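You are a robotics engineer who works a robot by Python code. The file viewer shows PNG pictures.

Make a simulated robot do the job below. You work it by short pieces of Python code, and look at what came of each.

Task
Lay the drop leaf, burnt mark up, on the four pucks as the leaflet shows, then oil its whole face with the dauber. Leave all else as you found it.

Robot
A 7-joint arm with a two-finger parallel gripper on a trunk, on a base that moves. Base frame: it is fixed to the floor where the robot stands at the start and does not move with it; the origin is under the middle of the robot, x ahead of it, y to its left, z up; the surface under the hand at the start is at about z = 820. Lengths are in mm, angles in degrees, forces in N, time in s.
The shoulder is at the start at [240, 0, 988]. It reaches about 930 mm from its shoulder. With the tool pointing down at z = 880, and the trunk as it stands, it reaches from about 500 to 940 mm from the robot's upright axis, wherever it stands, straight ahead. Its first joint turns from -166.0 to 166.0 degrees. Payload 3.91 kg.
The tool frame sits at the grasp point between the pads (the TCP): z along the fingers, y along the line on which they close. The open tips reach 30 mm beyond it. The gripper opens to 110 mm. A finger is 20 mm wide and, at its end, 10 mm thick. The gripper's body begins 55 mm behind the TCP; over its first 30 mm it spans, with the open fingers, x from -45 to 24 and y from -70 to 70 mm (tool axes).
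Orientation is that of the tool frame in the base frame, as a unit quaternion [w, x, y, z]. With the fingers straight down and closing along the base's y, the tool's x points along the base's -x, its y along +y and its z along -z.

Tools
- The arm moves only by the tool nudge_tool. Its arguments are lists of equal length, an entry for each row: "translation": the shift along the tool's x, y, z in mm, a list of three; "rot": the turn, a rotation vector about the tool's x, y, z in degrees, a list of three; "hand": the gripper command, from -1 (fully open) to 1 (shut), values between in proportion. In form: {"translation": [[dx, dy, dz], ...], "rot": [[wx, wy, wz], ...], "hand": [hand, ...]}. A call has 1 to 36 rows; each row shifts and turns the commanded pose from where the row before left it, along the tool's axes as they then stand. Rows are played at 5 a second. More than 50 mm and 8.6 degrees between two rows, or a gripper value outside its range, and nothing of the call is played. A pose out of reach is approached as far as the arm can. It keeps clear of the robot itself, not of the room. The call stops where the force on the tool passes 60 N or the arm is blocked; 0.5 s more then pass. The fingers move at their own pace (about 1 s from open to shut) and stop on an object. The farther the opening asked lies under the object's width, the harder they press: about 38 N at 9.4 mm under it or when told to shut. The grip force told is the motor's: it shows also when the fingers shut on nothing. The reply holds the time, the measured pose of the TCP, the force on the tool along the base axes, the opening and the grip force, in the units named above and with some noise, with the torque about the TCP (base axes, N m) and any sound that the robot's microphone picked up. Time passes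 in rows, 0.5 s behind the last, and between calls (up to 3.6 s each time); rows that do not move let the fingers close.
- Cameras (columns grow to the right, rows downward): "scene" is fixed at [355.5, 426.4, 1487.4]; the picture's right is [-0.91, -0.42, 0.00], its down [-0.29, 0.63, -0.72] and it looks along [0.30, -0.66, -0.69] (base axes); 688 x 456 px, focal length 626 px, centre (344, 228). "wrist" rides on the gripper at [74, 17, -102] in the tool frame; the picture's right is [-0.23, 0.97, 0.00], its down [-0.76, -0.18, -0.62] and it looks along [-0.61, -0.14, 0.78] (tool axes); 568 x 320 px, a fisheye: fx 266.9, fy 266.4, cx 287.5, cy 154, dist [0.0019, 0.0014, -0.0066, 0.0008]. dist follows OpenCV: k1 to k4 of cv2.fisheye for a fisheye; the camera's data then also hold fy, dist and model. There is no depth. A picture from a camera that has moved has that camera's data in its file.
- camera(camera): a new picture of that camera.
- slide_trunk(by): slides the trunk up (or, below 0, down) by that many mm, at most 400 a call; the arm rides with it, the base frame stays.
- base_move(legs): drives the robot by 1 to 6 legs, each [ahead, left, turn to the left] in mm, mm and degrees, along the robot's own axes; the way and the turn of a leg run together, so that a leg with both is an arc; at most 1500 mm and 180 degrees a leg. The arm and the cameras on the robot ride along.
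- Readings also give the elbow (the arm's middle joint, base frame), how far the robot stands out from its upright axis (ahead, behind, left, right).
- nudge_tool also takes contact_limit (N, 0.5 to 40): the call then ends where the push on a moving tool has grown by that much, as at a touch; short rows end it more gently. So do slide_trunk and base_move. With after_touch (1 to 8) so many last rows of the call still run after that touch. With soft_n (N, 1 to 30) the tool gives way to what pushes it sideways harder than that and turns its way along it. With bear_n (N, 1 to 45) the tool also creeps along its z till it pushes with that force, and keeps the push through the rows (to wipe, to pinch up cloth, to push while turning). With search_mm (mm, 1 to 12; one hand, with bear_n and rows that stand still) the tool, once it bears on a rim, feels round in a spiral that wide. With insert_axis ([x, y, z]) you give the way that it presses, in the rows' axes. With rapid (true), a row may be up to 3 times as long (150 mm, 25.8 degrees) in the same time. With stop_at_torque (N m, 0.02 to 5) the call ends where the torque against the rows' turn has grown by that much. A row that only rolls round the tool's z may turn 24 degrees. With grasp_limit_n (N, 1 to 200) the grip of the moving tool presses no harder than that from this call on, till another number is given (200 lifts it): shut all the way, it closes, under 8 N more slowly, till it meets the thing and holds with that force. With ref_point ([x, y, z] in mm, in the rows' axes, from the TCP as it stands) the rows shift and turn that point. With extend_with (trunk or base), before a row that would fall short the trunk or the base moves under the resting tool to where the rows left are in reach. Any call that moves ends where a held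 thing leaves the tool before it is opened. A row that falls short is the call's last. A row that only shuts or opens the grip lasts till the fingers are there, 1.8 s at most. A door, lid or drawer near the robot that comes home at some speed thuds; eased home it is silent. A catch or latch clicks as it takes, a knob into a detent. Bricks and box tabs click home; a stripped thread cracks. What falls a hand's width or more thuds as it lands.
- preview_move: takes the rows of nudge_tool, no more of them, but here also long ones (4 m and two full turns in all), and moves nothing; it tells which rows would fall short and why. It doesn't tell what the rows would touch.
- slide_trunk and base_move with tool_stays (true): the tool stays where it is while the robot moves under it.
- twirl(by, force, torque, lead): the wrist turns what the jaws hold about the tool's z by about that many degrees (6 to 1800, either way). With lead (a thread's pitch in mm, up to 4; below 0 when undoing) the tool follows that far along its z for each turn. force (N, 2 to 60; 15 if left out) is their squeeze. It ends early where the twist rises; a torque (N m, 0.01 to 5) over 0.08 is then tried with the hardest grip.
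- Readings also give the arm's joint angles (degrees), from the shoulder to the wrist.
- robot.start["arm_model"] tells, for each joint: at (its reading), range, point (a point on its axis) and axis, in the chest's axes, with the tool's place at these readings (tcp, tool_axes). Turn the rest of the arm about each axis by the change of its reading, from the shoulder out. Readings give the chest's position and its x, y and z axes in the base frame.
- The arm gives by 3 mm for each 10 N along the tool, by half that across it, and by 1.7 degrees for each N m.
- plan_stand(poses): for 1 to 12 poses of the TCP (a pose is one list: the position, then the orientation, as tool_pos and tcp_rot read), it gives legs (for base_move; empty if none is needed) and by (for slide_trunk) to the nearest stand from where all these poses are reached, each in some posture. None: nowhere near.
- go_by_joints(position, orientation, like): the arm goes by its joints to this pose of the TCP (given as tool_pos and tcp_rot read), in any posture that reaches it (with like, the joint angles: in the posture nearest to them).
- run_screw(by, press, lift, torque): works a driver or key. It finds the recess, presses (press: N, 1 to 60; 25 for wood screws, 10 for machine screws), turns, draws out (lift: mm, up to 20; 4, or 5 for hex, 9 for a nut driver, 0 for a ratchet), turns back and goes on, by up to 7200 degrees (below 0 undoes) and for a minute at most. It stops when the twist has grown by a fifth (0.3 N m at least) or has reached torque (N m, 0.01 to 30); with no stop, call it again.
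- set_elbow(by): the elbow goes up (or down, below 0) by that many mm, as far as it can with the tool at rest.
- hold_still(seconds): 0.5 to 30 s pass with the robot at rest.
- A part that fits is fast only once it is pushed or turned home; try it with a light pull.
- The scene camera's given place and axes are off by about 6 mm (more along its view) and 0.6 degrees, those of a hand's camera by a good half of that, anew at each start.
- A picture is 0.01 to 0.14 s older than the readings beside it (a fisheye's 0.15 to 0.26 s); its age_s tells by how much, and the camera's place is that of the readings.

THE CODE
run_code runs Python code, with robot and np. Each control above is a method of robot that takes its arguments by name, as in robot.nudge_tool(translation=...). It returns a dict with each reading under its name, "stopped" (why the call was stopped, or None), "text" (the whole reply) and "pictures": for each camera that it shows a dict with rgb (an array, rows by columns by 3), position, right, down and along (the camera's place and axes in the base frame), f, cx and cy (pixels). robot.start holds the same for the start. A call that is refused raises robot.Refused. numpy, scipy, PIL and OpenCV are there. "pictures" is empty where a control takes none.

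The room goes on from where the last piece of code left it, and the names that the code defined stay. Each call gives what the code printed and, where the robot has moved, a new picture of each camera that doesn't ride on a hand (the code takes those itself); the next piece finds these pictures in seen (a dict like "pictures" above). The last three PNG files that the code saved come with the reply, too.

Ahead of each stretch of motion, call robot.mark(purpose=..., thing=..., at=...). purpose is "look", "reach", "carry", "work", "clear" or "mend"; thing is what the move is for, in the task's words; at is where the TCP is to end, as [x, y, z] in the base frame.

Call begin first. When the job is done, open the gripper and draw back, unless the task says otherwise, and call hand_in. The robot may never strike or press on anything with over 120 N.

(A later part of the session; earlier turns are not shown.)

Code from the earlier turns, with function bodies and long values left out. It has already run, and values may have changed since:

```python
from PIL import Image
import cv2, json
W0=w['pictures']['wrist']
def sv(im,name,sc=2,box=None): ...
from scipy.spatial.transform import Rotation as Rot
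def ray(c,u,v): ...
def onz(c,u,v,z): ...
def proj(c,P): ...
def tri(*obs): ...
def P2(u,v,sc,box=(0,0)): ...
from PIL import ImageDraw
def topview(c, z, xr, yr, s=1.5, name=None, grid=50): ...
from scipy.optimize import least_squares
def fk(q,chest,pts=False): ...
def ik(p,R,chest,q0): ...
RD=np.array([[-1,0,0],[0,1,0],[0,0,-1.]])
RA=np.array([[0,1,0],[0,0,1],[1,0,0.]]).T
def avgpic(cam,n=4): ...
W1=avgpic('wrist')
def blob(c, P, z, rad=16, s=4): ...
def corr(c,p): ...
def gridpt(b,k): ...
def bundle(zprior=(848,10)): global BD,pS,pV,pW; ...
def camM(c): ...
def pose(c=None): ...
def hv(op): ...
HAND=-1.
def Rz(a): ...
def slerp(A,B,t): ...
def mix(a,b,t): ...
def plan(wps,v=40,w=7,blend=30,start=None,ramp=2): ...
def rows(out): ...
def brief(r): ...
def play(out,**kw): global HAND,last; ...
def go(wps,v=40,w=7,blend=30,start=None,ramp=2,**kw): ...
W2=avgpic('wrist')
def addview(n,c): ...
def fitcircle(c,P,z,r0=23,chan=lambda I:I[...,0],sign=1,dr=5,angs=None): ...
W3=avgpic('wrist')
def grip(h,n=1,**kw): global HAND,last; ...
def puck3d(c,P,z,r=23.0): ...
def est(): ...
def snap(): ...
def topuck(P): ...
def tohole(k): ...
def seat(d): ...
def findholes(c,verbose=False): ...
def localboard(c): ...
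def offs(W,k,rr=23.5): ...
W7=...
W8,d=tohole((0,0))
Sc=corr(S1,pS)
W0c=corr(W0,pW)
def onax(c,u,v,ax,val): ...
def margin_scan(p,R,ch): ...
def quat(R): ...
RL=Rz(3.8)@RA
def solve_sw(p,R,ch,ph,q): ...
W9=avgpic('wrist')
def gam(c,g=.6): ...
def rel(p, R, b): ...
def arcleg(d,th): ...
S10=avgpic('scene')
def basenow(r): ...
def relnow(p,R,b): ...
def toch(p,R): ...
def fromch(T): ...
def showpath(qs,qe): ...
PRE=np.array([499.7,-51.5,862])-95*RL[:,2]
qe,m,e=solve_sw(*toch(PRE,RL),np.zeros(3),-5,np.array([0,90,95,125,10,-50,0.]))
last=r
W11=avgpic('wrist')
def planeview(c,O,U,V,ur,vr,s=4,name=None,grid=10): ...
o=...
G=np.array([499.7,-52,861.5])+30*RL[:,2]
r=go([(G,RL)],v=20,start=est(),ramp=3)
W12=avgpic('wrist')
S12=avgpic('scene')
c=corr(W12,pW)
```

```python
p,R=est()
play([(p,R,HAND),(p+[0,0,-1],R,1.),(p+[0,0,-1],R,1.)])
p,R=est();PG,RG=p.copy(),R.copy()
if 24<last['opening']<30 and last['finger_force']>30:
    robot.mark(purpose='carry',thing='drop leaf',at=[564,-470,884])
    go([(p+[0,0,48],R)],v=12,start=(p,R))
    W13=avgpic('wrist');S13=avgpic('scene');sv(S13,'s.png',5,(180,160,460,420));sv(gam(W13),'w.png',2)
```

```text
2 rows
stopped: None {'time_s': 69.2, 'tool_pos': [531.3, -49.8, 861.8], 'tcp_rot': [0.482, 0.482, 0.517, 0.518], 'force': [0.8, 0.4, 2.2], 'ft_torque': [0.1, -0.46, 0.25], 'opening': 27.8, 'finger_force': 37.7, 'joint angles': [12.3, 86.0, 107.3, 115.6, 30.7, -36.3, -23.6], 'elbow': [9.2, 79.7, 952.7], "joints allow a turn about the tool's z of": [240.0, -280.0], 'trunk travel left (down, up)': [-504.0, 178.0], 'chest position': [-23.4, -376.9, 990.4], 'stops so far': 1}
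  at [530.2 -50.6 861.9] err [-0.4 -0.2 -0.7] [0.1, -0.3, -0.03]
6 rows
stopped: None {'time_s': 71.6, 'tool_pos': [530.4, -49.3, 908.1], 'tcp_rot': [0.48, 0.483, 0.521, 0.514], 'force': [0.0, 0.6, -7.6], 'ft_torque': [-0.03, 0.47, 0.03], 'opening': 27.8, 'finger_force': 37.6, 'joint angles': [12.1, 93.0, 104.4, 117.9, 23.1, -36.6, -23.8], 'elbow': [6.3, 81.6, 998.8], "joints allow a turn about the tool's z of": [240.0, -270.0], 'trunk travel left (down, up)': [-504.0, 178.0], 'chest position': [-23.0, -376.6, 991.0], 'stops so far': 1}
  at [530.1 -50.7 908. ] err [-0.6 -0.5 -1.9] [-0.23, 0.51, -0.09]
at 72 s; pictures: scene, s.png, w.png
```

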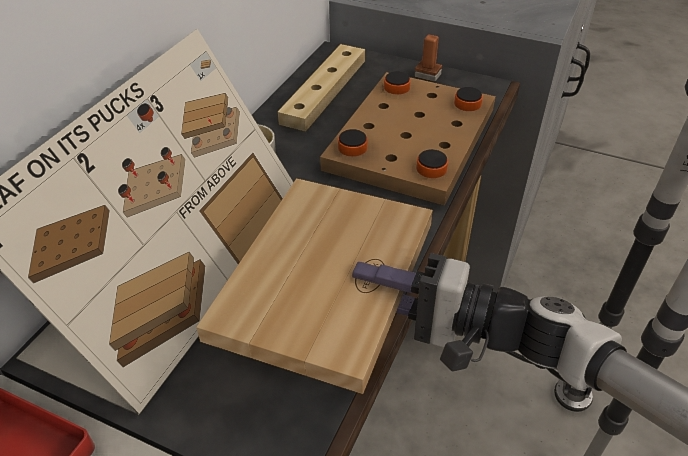

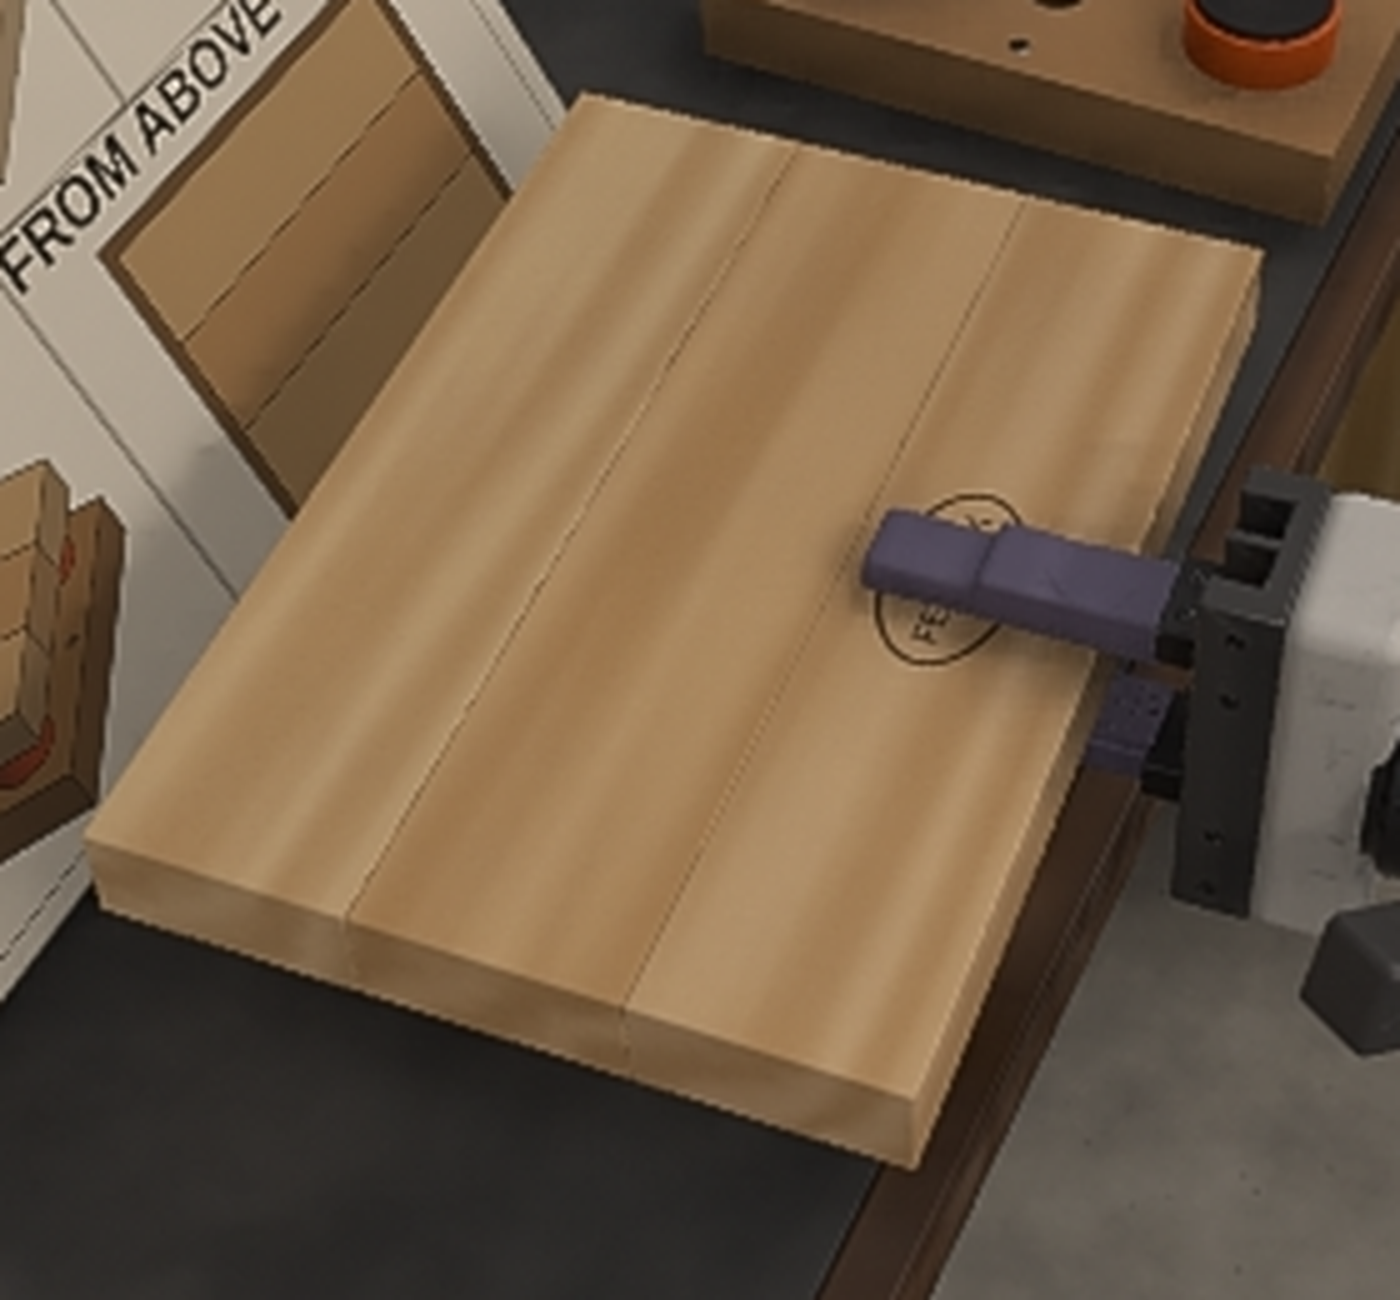

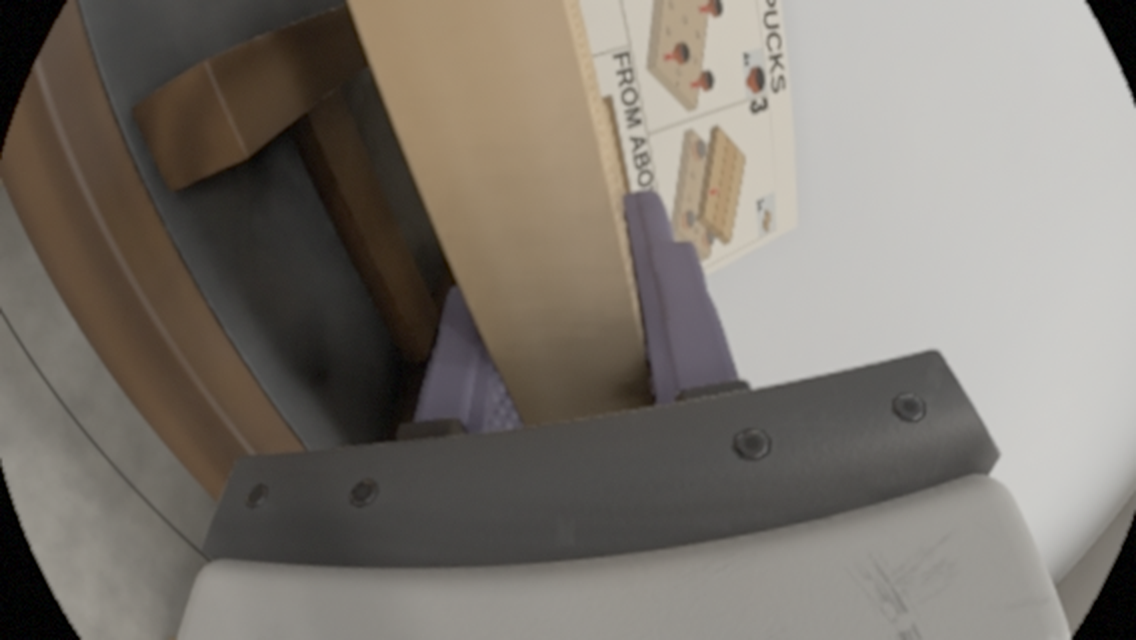

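```python
def edgefit(c,x0,dims=(198.,280.),free=(0,1,5),prior=None,fitdims=False,verbose=True):
    # x: centre of the top face and a rotation vector; fit to the corners given in uv
    pass
L0=np.array([onz(Sc,*P2(*a,5,(190,190)),876) for a in [(865,1061),(1196,223),(553,61),(63,797)]]);C0=L0.mean(0)
obs=np.array([P2(*a,5,(180,160)) for a in [(918,1099),(1263,251),(583,93),(84,834)]])
p,R=est()
def f(x):
    Q=Rot.from_rotvec(np.radians(x[3:])).as_matrix();return np.r_[((proj(Sc,(L0-PG)@Q.T+PG+x[:3])-obs)/.3).ravel(),(x[:3]-(p-PG))/1.]
s=least_squares(f,np.r_[p-PG,0,0,0]);print(np.round(s.x,2).tolist(),2*s.cost,C0)
yaw0=np.degrees(np.mean([np.arctan2(L0[1,0]-L0[0,0],L0[0,1]-L0[1,1]),np.arctan2(L0[2,0]-L0[3,0],L0[3,1]-L0[2,1]),np.arctan2(L0[3,1]-L0[0,1],L0[3,0]-L0[0,0]),np.arctan2(L0[2,1]-L0[1,1],L0[2,0]-L0[1,0])]));print(yaw0)
Q=Rot.from_rotvec(np.radians(s.x[3:])).as_matrix();Rleaf=Q@Rz(yaw0);Cleaf=Q@(C0-PG)+PG+s.x[:3]
Dq=Rz(0.1)@Rleaf.T;RT=Dq@R;PT=np.array([633.2,-470,898.])-Dq@(Cleaf-p)
print(PT,np.degrees(Rot.from_matrix(RT@RA.T).as_rotvec()))
assert np.degrees(Rot.from_matrix(RT@RA.T).magnitude())<3 and abs(PT[0]-564)<4
robot.mark(purpose='carry',thing='drop leaf',at=PT.tolist())
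go([([538,-190,920],slerp(R,RT,.6)),([PT[0],PT[1],920],RT),([PT[0],PT[1],896],RT)],v=30,blend=25,start=(p,R),ramp=4)
W14=avgpic('wrist');S14=avgpic('scene');sv(S14,'s.png',6,(300,30,520,220));sv(gam(W14),'w.png',2.5)
```

```text
[0.0, 0.37, 45.66, -0.2, 0.05, 0.31] 43.716339110047315 [598.3 -44.8 876. ]
3.667098227328885
[ 564.9 -471.3  884.4] [0.  0.5 0.2]
19 rows
stopped: None {'time_s': 75.8, 'tool_pos': [564.8, -471.4, 895.9], 'tcp_rot': [0.499, 0.501, 0.5, 0.5], 'force': [-0.6, -0.6, -7.3], 'ft_torque': [0.04, 0.48, 0.01], 'opening': 27.8, 'finger_force': 38.0, 'joint angles': [69.5, 88.7, 103.3, 113.5, 7.8, -83.9, -11.6], 'elbow': [284.0, -124.7, 975.0], "joints allow a turn about the tool's z of": [80.0, -220.0], 'trunk travel left (down, up)': [-504.0, 178.0], 'chest position': [-22.4, -375.8, 988.5], 'stops so far': 1}
  at [ 564.4 -471.4  894.9] err [-0.4 -0.  -1.1] [0.16, -0.43, -0.36]
at 76 s; pictures: scene, s.png, w.png
```

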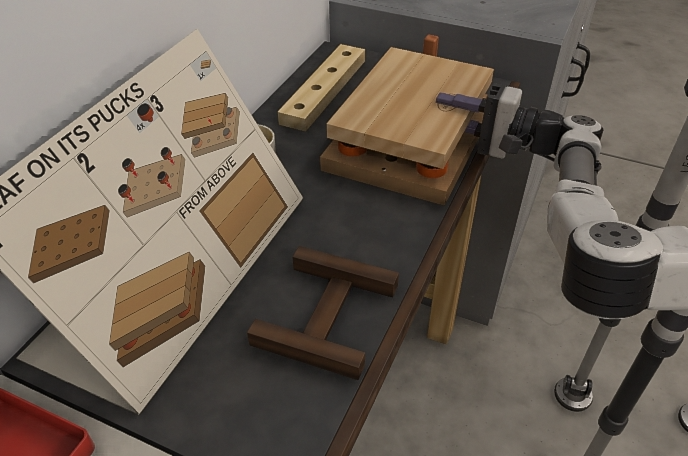

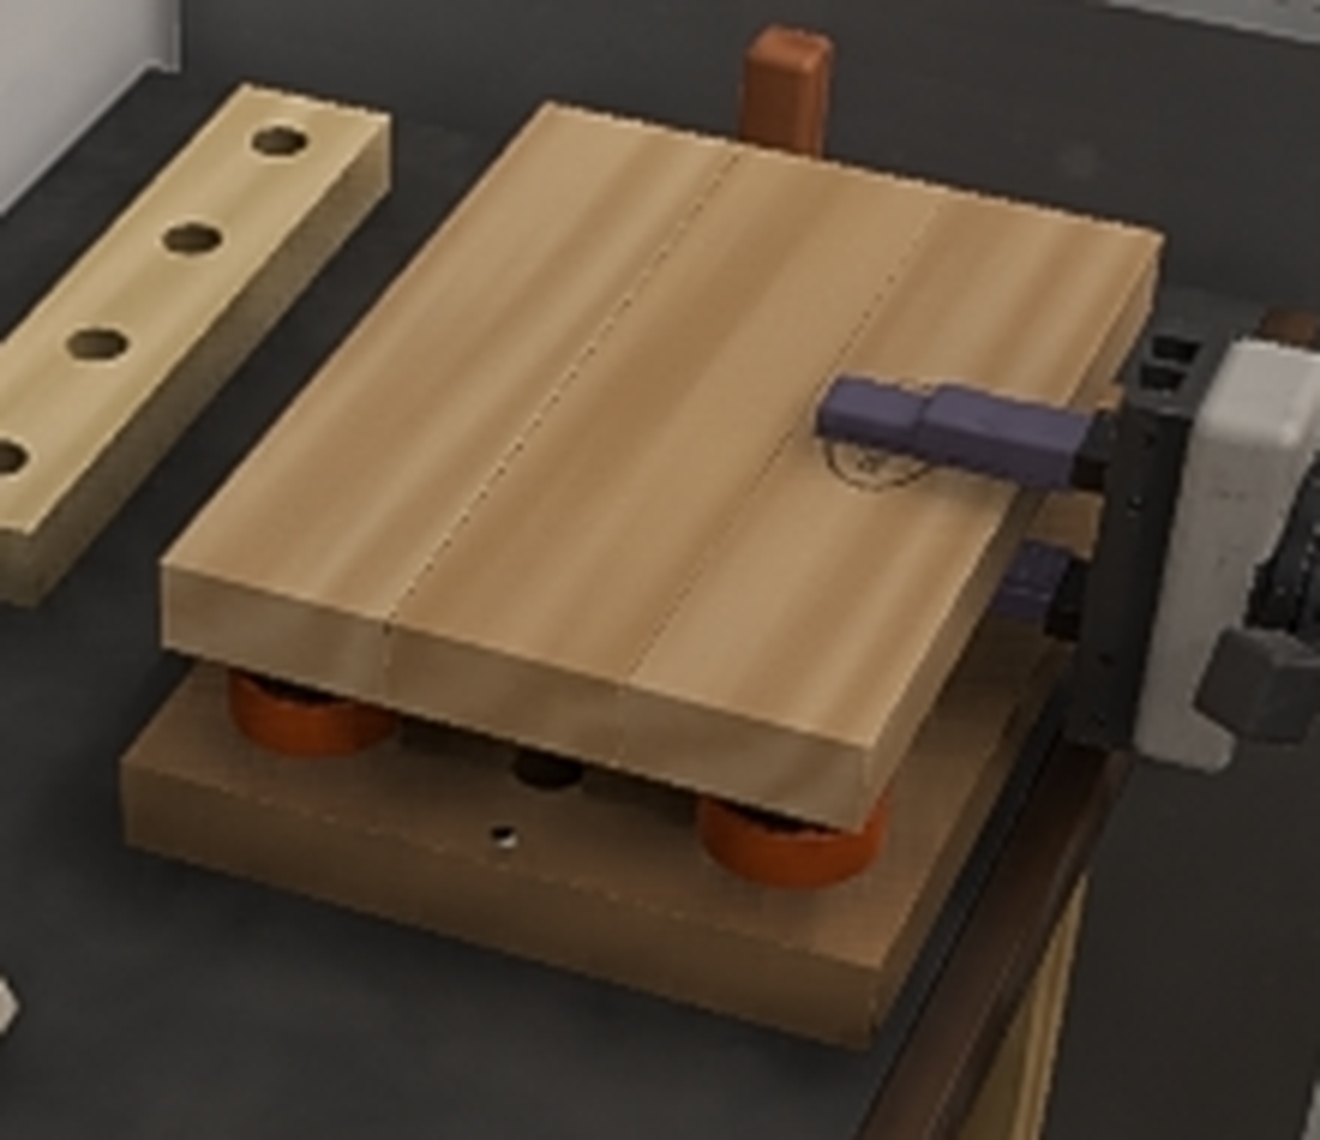

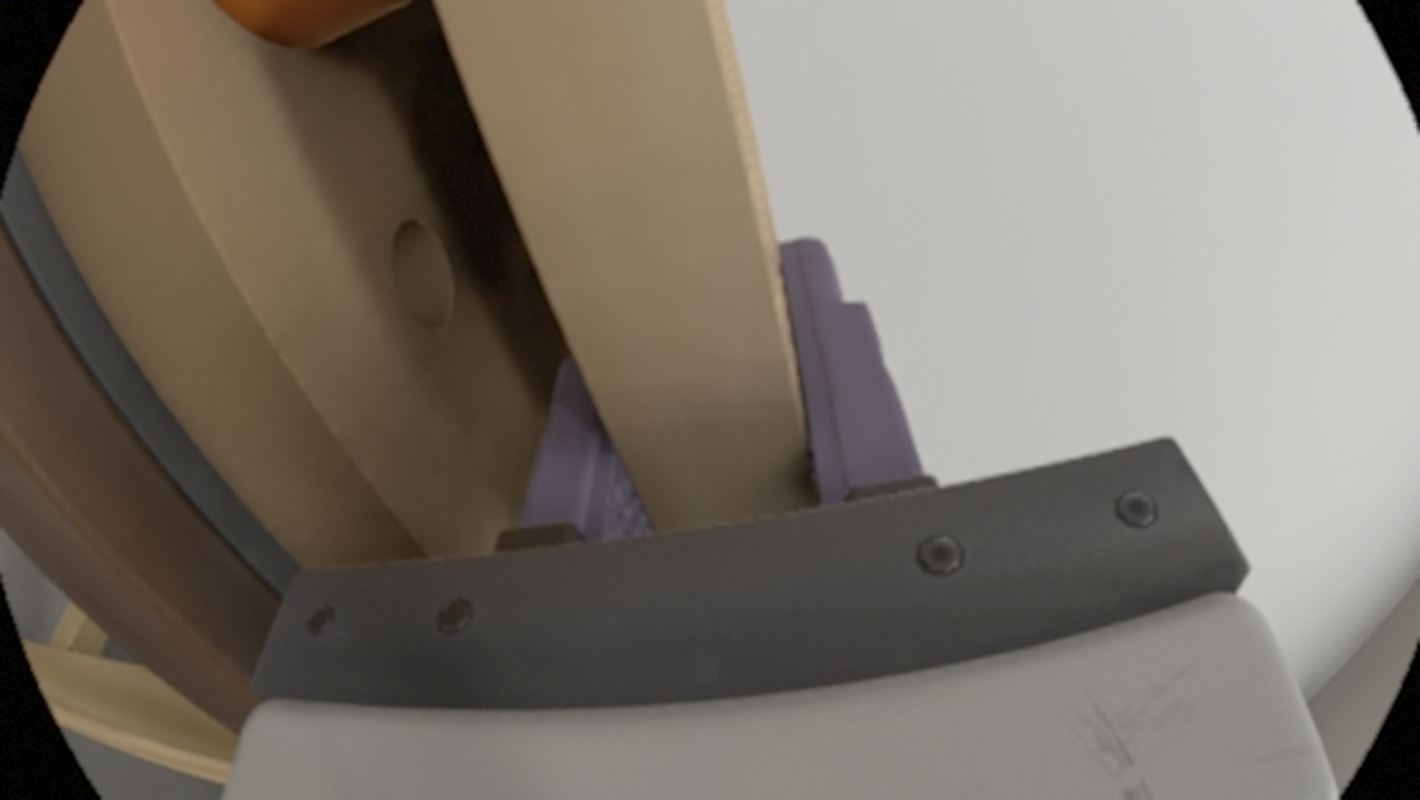

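```python
for z in (908,910,912):
    L=np.array([onz(Sc,*P2(*a,6,(300,30)),z) for a in [(870,747),(1166,235),(546,101),(160,560)]]);print(z,L.tolist().__len__(),L.ravel(),L.mean(0))
print([onz(Sc,*P2(*a,6,(300,30)),849.5) for a in [(878,968),(121,762)]])
planeview(gam(corr(W14,pW)),[534,-470,0],[0,-1,0],[0,0,1],(-110,70),(800,930),6,'a.png')
```

```text
908 4 [ 536.  -333.7  908.   533.1 -613.3  908.   734.9 -615.6  908.   736.6
 -335.2  908. ] [ 635.1 -474.4  908. ]
910 4 [ 535.4 -331.   910.   532.5 -609.7  910.   733.6 -612.1  910.   735.3
 -332.6  910. ] [ 634.2 -471.4  910. ]
912 4 [ 534.7 -328.4  912.   531.9 -606.1  912.   732.3 -608.5  912.   733.9
 -330.   912. ] [ 633.2 -468.3  912. ]
[array([ 523. , -320.1,  849.5]), array([ 742.4, -318.7,  849.5])]
at 76 s; pictures: a.png
```

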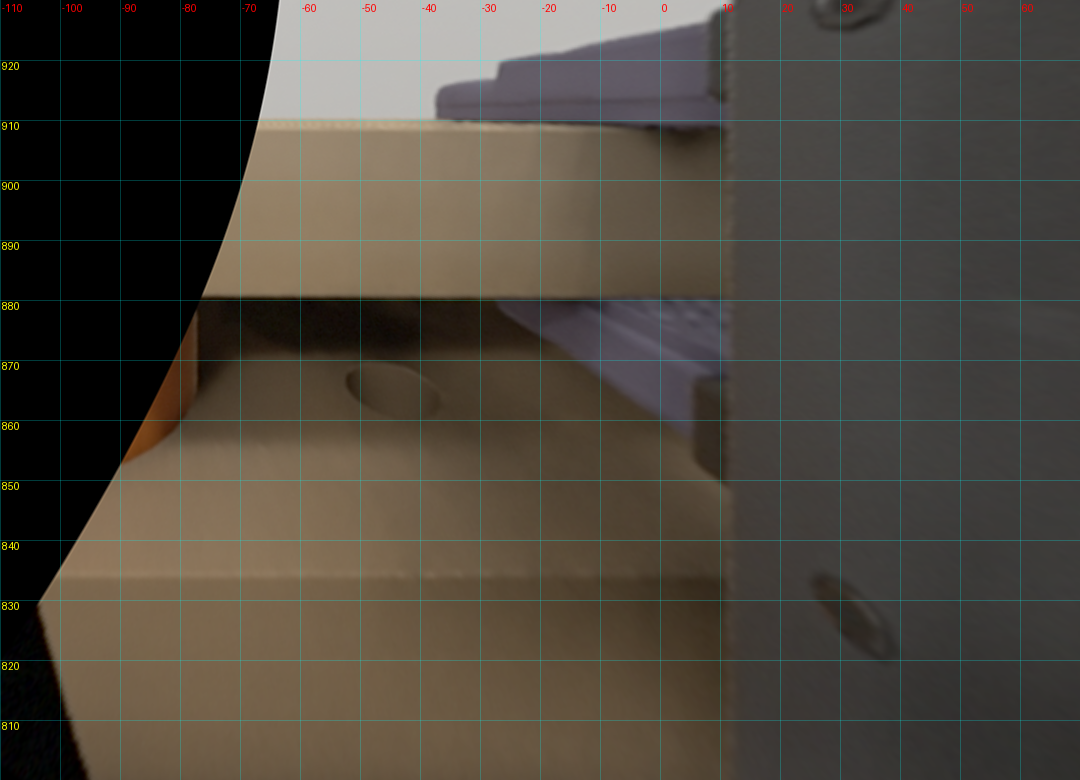

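```python
p,R=est();R2=Rz(.5)@R;d=np.array([-1,.8,0])
r=play([(p,R,1.)]+[(p+d+[0,0,-z],R2,1.) for z in (4,7.5,9.5,11,12.5,14,15)],contact_limit=6)
W15=avgpic('wrist');planeview(gam(corr(W15,pW)),[533.2,-470,0],[0,-1,0],[0,0,1],(-110,70),(800,930),6,'a.png')
```

```text
7 rows
stopped: stopped in row 7: the force on the tool changed by as much as was asked; the commanded pose now lies on the row's line, as far along as the tool got {'time_s': 77.6, 'tool_pos': [563.0, -469.1, 885.4], 'tcp_rot': [0.498, 0.498, 0.501, 0.502], 'force': [-0.4, -0.6, -1.5], 'ft_torque': [0.06, 0.33, -0.01], 'opening': 27.8, 'finger_force': 38.2, 'joint angles': [69.6, 87.5, 104.0, 113.2, 9.1, -84.4, -11.9], 'elbow': [287.2, -123.5, 967.6], "joints allow a turn about the tool's z of": [80.0, -220.0], 'trunk travel left (down, up)': [-504.0, 179.0], 'chest position': [-22.6, -375.8, 988.5], 'stops so far': 1, 'stopped in row 7': "the force on the tool changed by as much as was asked; the commanded pose now lies on the row's line, as far along as the tool got"}
  at [ 562.9 -471.1  884.8] err [-0.8 -0.5  4.4] [-0.14, -0.11, -0.21]
at 78 s; pictures: scene, a.png
```

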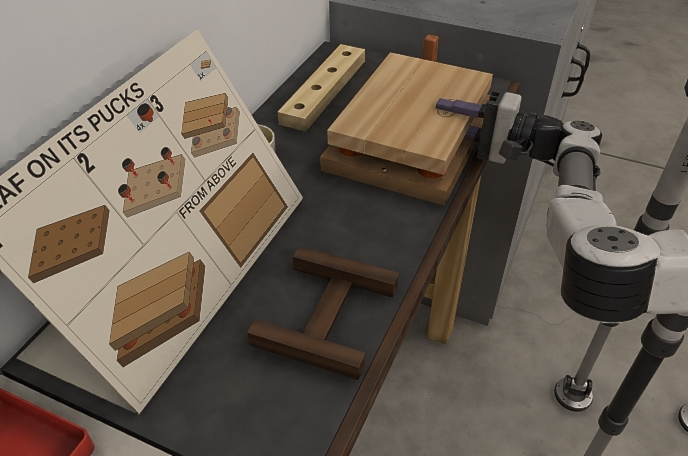

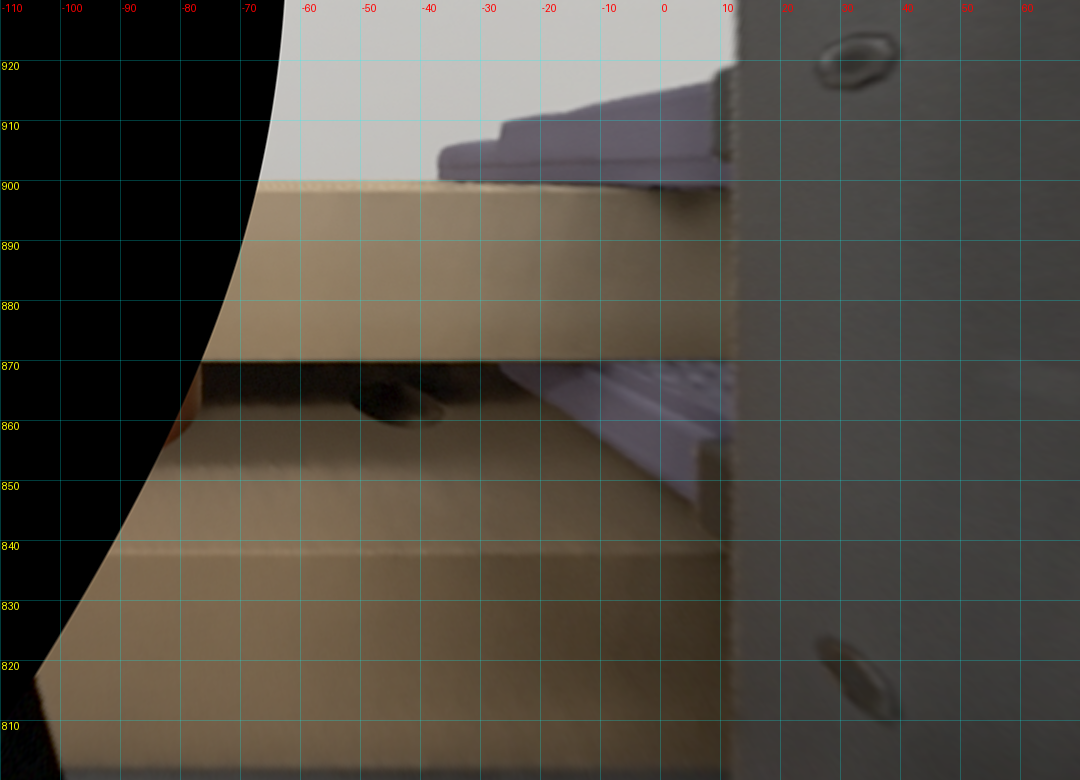

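```python
robot.mark(purpose='clear',thing='drop leaf',at=[480,-470,885])
grip(hv(34))
def crop(c,box,sc,g=.7):
    I=Image.fromarray(gam(c,g)['rgb'].astype(np.uint8)).crop(box);return I.resize((I.width*sc,I.height*sc),Image.LANCZOS)
I=Image.new('RGB',(1600,800))
I.paste(crop(S10,(405,25,455,90),10),(0,0));I.paste(crop(W1,(275,138,325,218),10),(500,0));I.paste(crop(W0,(80,185,140,250),10),(1000,0));I.save('a.png')
I=Image.new('RGB',(1600,1400))
I.paste(crop(W7,(90,125,190,225),8),(0,0));I.paste(crop(W8,(20,140,120,240),8),(800,0));I.paste(crop(W9,(20,135,120,210),8),(0,800));I.paste(crop(W3,(468,0,568,75),8),(800,800));I.save('b.png')
```

```text
stopped: None {'time_s': 79.5, 'tool_pos': [562.5, -470.9, 885.2], 'tcp_rot': [0.498, 0.498, 0.501, 0.502], 'force': [0.5, 1.1, 0.6], 'mean force': [-0.07, 0.02, -0.47], 'ft_torque': [-0.03, 0.02, -0.02], 'opening': 34.0, 'finger_force': 0.0, 'joint angles': [69.6, 87.4, 104.1, 113.1, 9.3, -84.4, -12.0], 'elbow': [287.1, -127.5, 963.7], "joints allow a turn about the tool's z of": [80.0, -220.0], 'trunk travel left (down, up)': [-504.0, 179.0], 'chest position': [-22.7, -375.8, 988.5], 'stops so far': 1}
at 80 s; pictures: scene, a.png, b.png
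```

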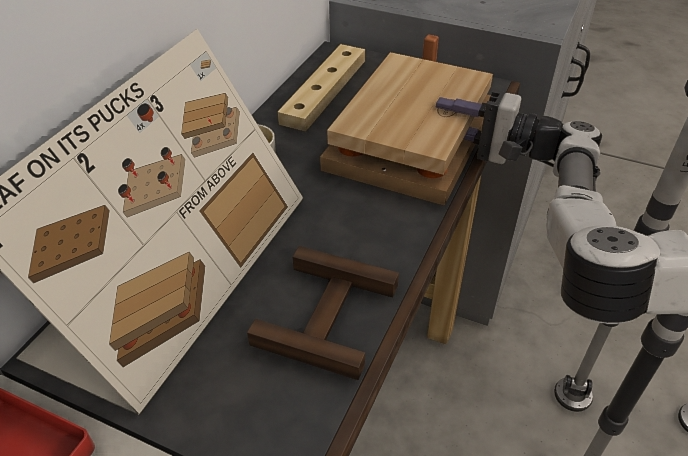

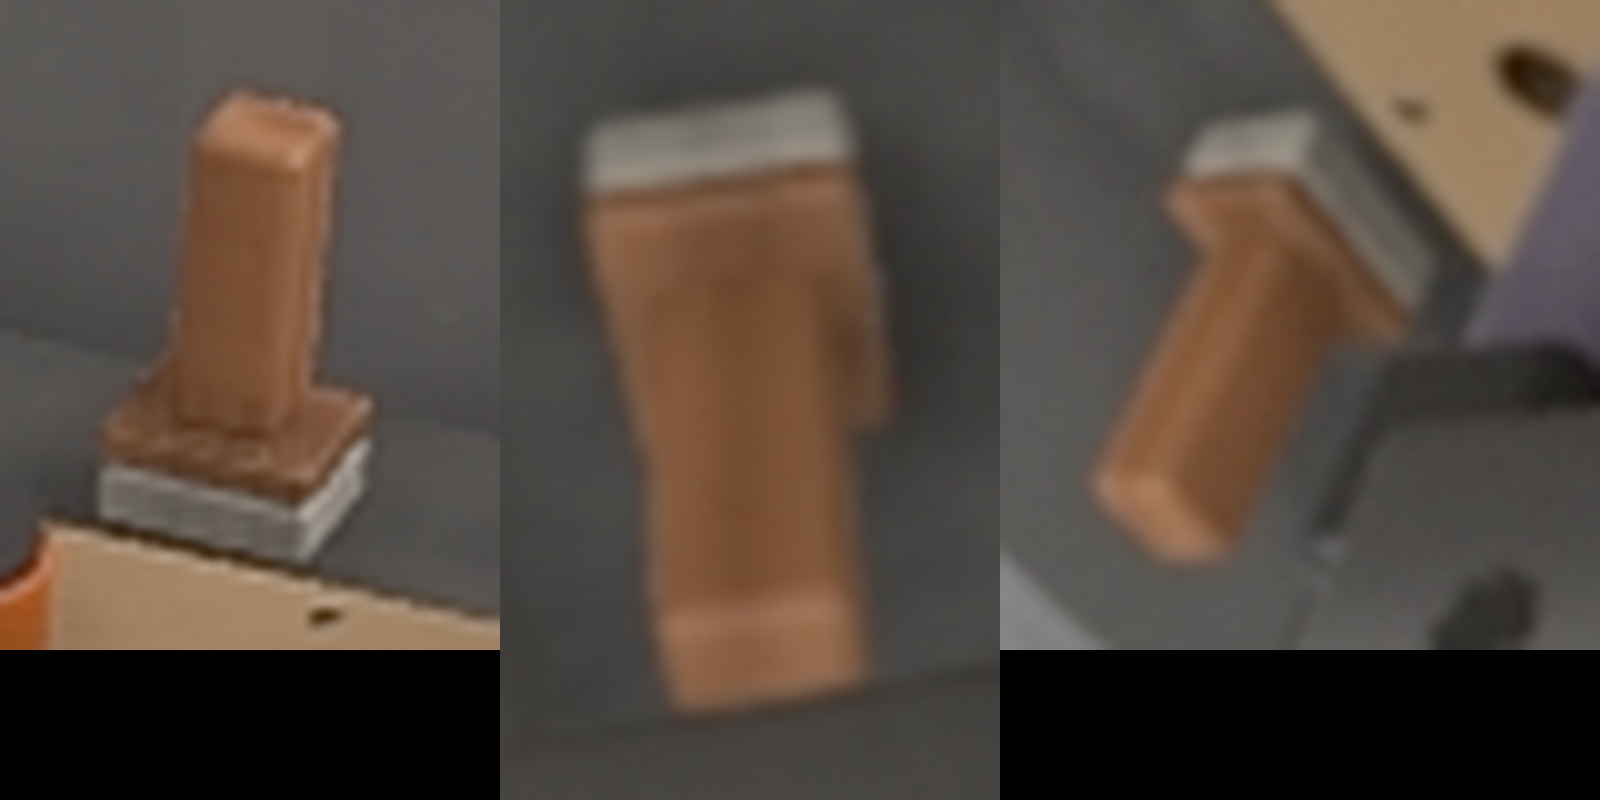

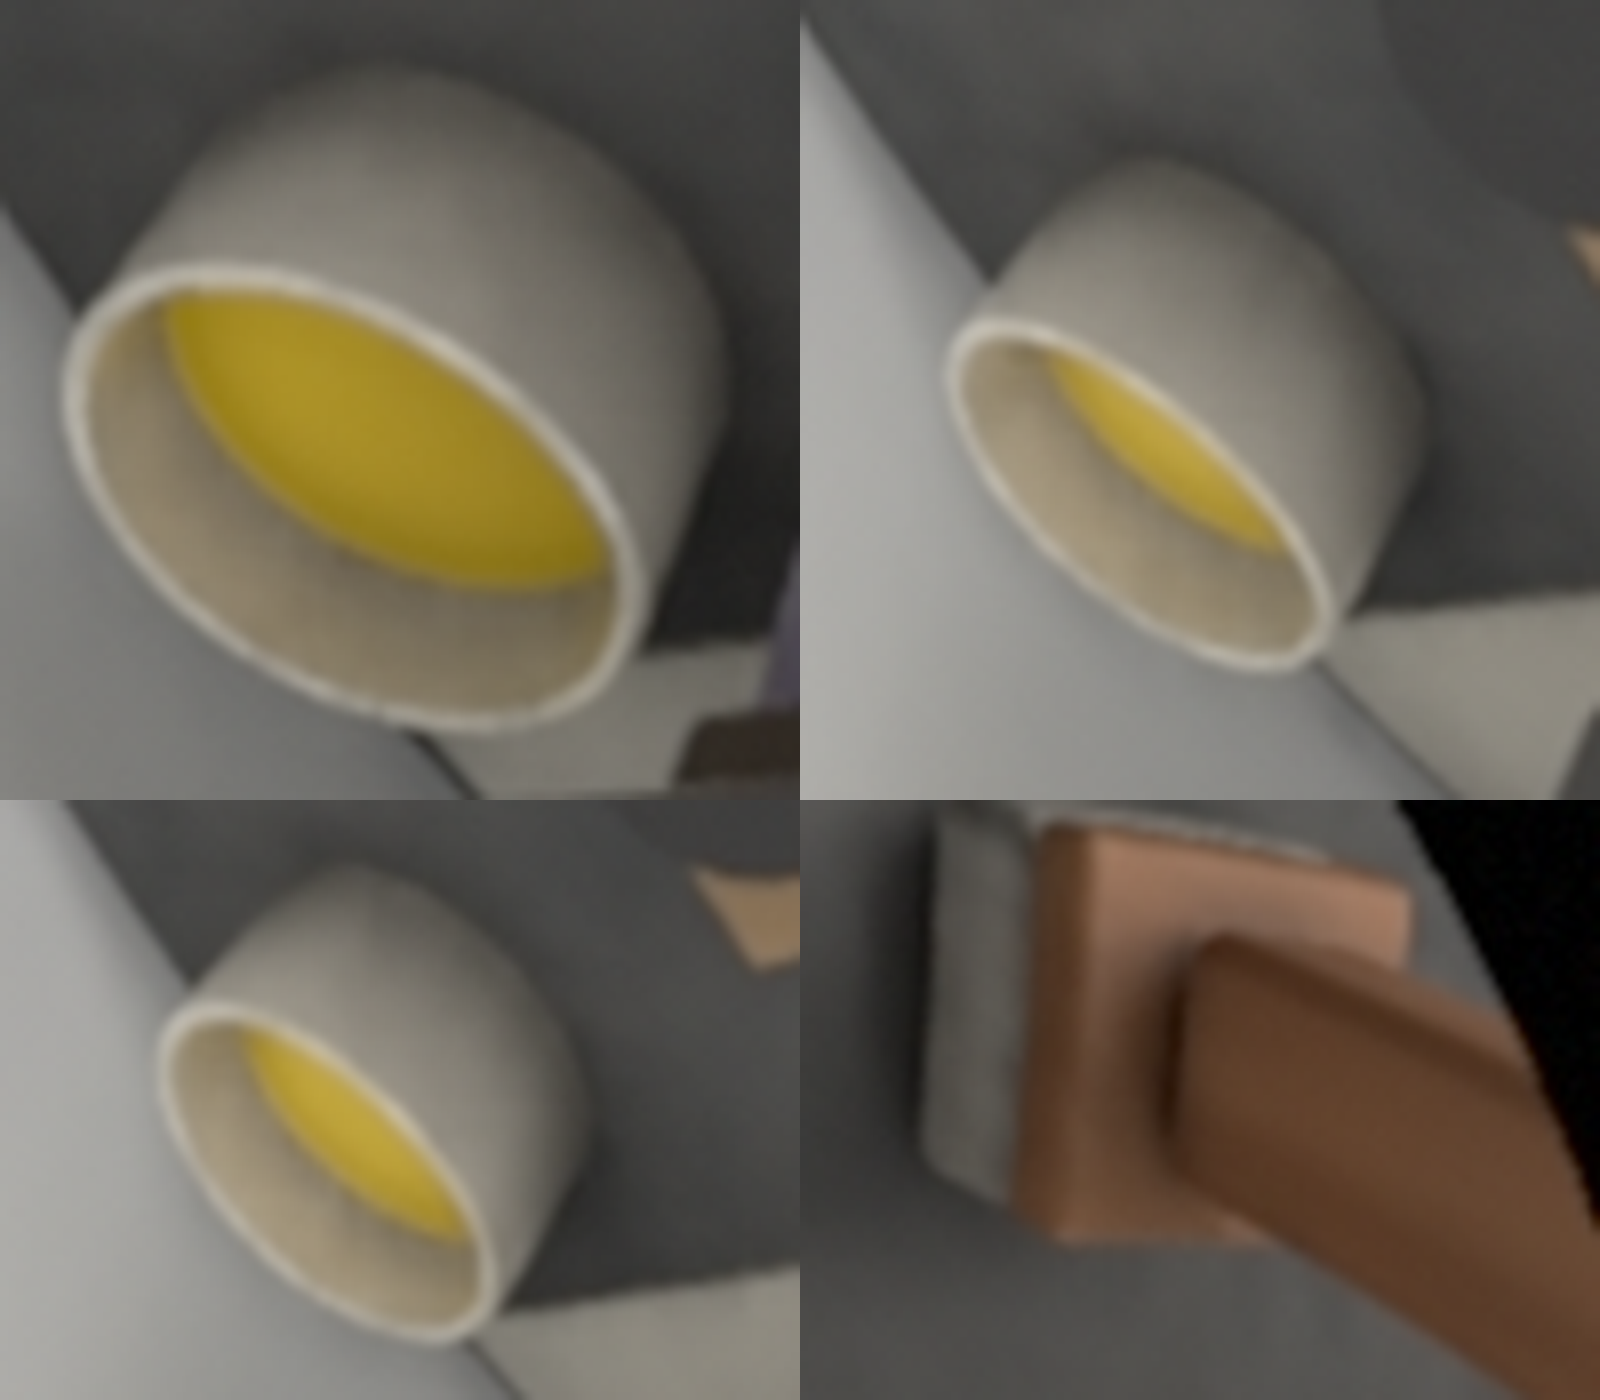

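```python
c7,c8,c9,c1,c2,c3=[corr(W,pW) for W in (W7,W8,W9,W1,W2,W3)]
rim=[(c7,[P2(*a,8,(90,125)) for a in [(75,400),(100,325),(220,272),(370,310),(500,395),(600,505),(632,590),(590,690),(480,724),(330,690),(200,610),(110,500)]]),
(c8,[P2(a[0]-800,a[1],8,(20,140)) for a in [(953,375),(1005,328),(1100,360),(1200,435),(1290,530),(1328,615),(1275,666),(1180,640),(1070,565),(985,465)]]),
(c9,[P2(a[0],a[1]-800,8,(20,135)) for a in [(165,1065),(215,1010),(300,1040),(400,1120),(465,1210),(490,1285),(440,1338),(350,1305),(260,1235),(190,1140)]])]
def f(x): return np.concatenate([[np.linalg.norm(onz(c,*uv,x[2])[:2]-x[:2])-x[3] for uv in L] for c,L in rim])
s=least_squares(f,[845,-300,865,40]);CUP=s.x;print('cup rim',CUP,np.std(s.fun))
print('scene rim r',[np.linalg.norm(onz(Sc,*P2(*a,8,(260,25)),CUP[2])[:2]-CUP[:2]) for a in [(10,800),(70,820),(108,870)]])
oil=[(c7,[P2(*a,8,(90,125)) for a in [(168,330),(215,440),(320,535),(430,580),(530,592)]]),(c8,[P2(a[0]-800,a[1],8,(20,140)) for a in [(1065,395),(1140,480),(1250,548)]])]
for z in (835,840,845,850): print(z,np.concatenate([[np.linalg.norm(onz(c,*uv,z)[:2]-CUP[:2]) for uv in L] for c,L in oil]))
print('foot r',[np.linalg.norm(onz(c7,*P2(*a,8,(90,125)),820)[:2]-CUP[:2]) for a in [(390,65),(550,130),(680,260),(725,360)]])
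print('pad',[onz(c1,*P2(a[0]-500,a[1],10,(275,138)),820) for a in [(586,127),(835,88)]],[onz(c3,*P2(a[0]-800,a[1]-800,8,(468,0)),820) for a in [(938,812),(922,1155)]],[onz(Sc,*P2(*a,10,(405,25)),820) for a in [(100,520),(303,565),(366,490)]])
print('pad top corner',tri((Sc,*P2(303,513,10,(405,25))),(c1,*P2(355,158,10,(275,138)))),'plate top',tri((Sc,*P2(305,475,10,(405,25))),(c1,*P2(360,200,10,(275,138)))))
print('handle top',tri((Sc,*P2(265,125,10,(405,25))),(c2,*P2(835,135,8,(420,0))),(W0c,*P2(577,757,6,(0,110)))))
print([onz(c2,*P2(*a,8,(420,0)),902) for a in [(755,0),(925,25),(905,270),(745,255)]])
print('leaflet foot',onz(c9,*P2(399,466,2.5),820),onz(c7,*P2(706,478,2.5),820),onz(Sc,*P2(605,399,2),820))
print('leaflet top',tri((Sc,*P2(395,58,2)),(corr(W11,pW),*P2(992,205,2.5)),(corr(W13,pW),*P2(798,226,2))))
print('wall',onz(c3,*P2(318,55,2.5),820))
```

```text
cup rim [ 867.3 -308.6  861.1   38. ] 0.8766332668657386
scene rim r [np.float64(37.06834921461812), np.float64(38.08667508348874), np.float64(37.60248073732986)]
835 [39.4 42.7 44.  42.8 41.7 44.2 45.4 44. ]
840 [35.4 36.3 36.6 36.  36.4 35.1 34.6 34.8]
845 [32.5 30.3 29.3 29.4 31.7 27.2 23.8 26.8]
850 [30.7 25.  22.  23.1 28.  21.7 13.  21.1]
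foot r [np.float64(37.27862354639903), np.float64(35.15143152540281), np.float64(35.67709347013645), np.float64(38.424702184218106)]
pad [array([ 656.7, -707.4,  820. ]), array([ 658. , -672.1,  820. ])] [array([ 699.2, -707.1,  820. ]), array([ 700.1, -674.6,  820. ])] [array([ 700.7, -674. ,  820. ]), array([ 657., -674.,  820.]), array([ 654.6, -707.5,  820. ])]
pad top corner (array([ 657.9, -670.3,  834.6]), [1.0, 1.0]) plate top (array([ 658.3, -670.4,  843.1]), [1.0, 1.0])
handle top (array([ 678.2, -690.2,  902.8]), [1.2, 1.0, 1.2])
[array([ 689.3, -700.1,  902. ]), array([ 666.3, -700. ,  902. ]), array([ 666.8, -677.9,  902. ]), array([ 689. , -678.6,  902. ])]
leaflet foot [ 738.6 -238.9  820. ] [ 736.8 -236.3  820. ] [ 736.4 -239.9  820. ]
leaflet top (array([ 883.8, -240.9, 1085.3]), [2.6, 1.0, 2.0])
wall [ 937.5 -740.8  820. ]
at 80 s; pictures: none, as the robot has not moved
```

```python
def handpts(op):
    P=[]
    for s in(-1,1):
        for x in(-10,10):
            for z,t in((30,0),(30,10),(0,15),(-25,15),(-45,16)): P.append([x,s*(op/2+t),z])
        for x in(-24,24):
            for z in(-55,-110): P.append([x,s*58,z])
    P+=[[100,20,-100],[70,17,-90],[-45,0,-65]]
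    return np.array(P,float)
def boxdist(P,lo_,hi_): return np.linalg.norm(np.maximum(np.maximum(np.array(lo_)-P,P-np.array(hi_)),0),axis=1).min()
p,R=est();RW=Rz(-1.5)@RD;RE=Rz(42)@RW
o=plan([([505,p[1],p[2]+.3],R,hv(34)),([470,p[1],p[2]+.3],R,hv(34)),([468,-455,935],slerp(R,RE,.15),hv(40)),([515,-370,1000],RE,hv(48))],v=25,w=8,blend=16,start=(p,R))
print(len(o)-1,robot.preview_move(**rows(o))['text'])
for a in o:
    P=handpts((1-a[2])*55)@a[1].T+a[0]
    print(a[0],round(boxdist(P,(533,-610,870),(733,-330,898)),1),round(boxdist(P,(523,-620,800),(743,-320,850)),1),round(boxdist(P,(497,-740,700),(940,200,820)),1))
bn=basenow(last);b=(100,-500,58)
print([robot.plan_stand(poses=[relnow(p_,RD,b)])['legs'] for p_ in [(678,-690,880),(678,-690,1000),(867,-312,890),(867,-312,990),(550,-342,958),(550,-598,958),(716,-598,958)]])
```

```text
24 every row is in reach
[ 563.2 -470.6  884.6] 2.4 2.6 6.6
[ 555.  -470.6  884.6] 2.3 2.6 6.6
[ 538.7 -470.6  884.7] 2.3 2.7 14.8
[ 514.2 -470.6  884.8] 2.1 7.8 32.8
[ 489.6 -470.6  884.9] 13.5 8.5 33.7
[ 470.4 -467.6  894.4] 32.5 28.1 45.7
[ 468.9 -462.   912.4] 34.0 41.1 60.5
[ 468.8 -456.5  928. ] 35.0 52.6 73.3
[ 470.7 -451.   936.5] 34.4 58.1 79.6
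[ 473.2 -445.6  942.1] 33.8 61.2 83.4
[ 476.2 -440.2  946.3] 33.1 63.3 86.1
[ 479.2 -434.8  950.5] 32.9 65.5 89.1
[ 482.2 -429.4  954.6] 33.5 68.0 92.4
[ 485.2 -424.   958.7] 34.7 70.8 96.0
[ 488.1 -418.6  962.8] 36.5 74.0 100.0
[ 491.1 -413.2  967. ] 39.0 77.5 104.4
[ 494.1 -407.8  971.1] 42.0 81.5 109.1
[ 497.1 -402.4  975.2] 45.1 85.8 114.1
[ 500.1 -397.   979.4] 47.9 90.6 119.5
[ 503.1 -391.6  983.5] 51.4 95.7 125.2
[ 506.  -386.2  987.6] 55.7 101.3 131.1
[ 509.  -380.8  991.7] 60.6 107.3 137.2
[ 512.  -375.4  995.9] 66.1 113.5 143.5
[ 514.  -371.8  998.6] 70.0 117.8 147.8
[ 515. -370. 1000.] 72.0 120.0 150.0
[[[0.0, -75.0, 0.0]], [[0.0, -75.0, 0.0]], [[75.0, -75.0, 0.0]], [[75.0, -75.0, 0.0]], [], [], []]
at 80 s; pictures: scene
```

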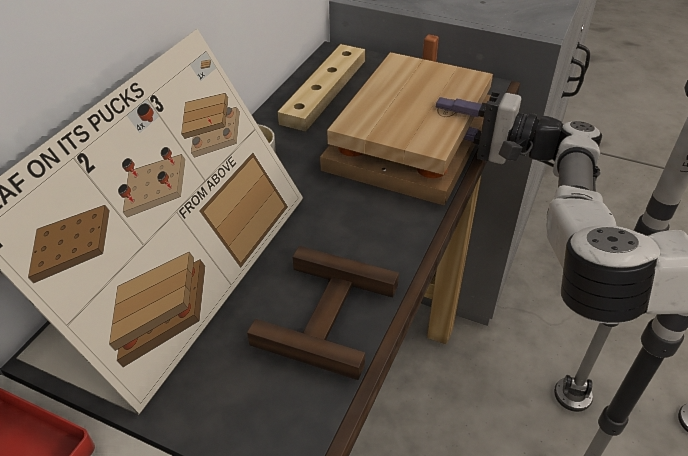

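```python
o=plan([([505,p[1],p[2]+.5],R,hv(34)),([470,p[1],p[2]+.5],R,hv(34)),([468,-475,935],slerp(R,RW,.12),hv(40)),([535,-520,995],RW,hv(48))],v=25,w=8,blend=16,start=(p,R))
pv=robot.preview_move(**rows(o))['text'];print(len(o)-1,pv)
cl=[round(boxdist(handpts((1-a[2])*55)@a[1].T+a[0],(533,-610,870),(733,-330,898))) for a in o];print(cl)
if pv.startswith('every') and min(cl[5:])>20:
    robot.mark(purpose='clear',thing='drop leaf',at=[535,-520,995])
    r=play(o)
    W16=avgpic('wrist');S16=avgpic('scene');sv(W16,'w.png',2.5)
```

```text
21 every row is in reach
[2, 2, 2, 2, 13, 33, 35, 36, 35, 33, 32, 31, 32, 33, 36, 39, 44, 49, 55, 61, 65, 67]
21 rows
stopped: None {'time_s': 84.8, 'tool_pos': [534.1, -519.6, 995.1], 'tcp_rot': [-0.001, 0.01, 1.0, 0.0], 'force': [-0.2, -0.2, 0.3], 'ft_torque': [0.0, 0.01, -0.01], 'opening': 48.9, 'finger_force': 0.2, 'joint angles': [91.7, 105.1, 78.7, 59.6, -97.9, -107.1, -52.9], 'elbow': [307.8, -261.2, 1086.0], "joints allow a turn about the tool's z of": [220.0, -120.0], 'trunk travel left (down, up)': [-504.0, 179.0], 'chest position': [-22.7, -375.8, 988.5], 'stops so far': 1}
  at [ 534.9 -519.9  995.2] err [-0.1  0.1  0.2] [-0.18, 0.03, 0.25]
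at 85 s; pictures: scene, w.png
```

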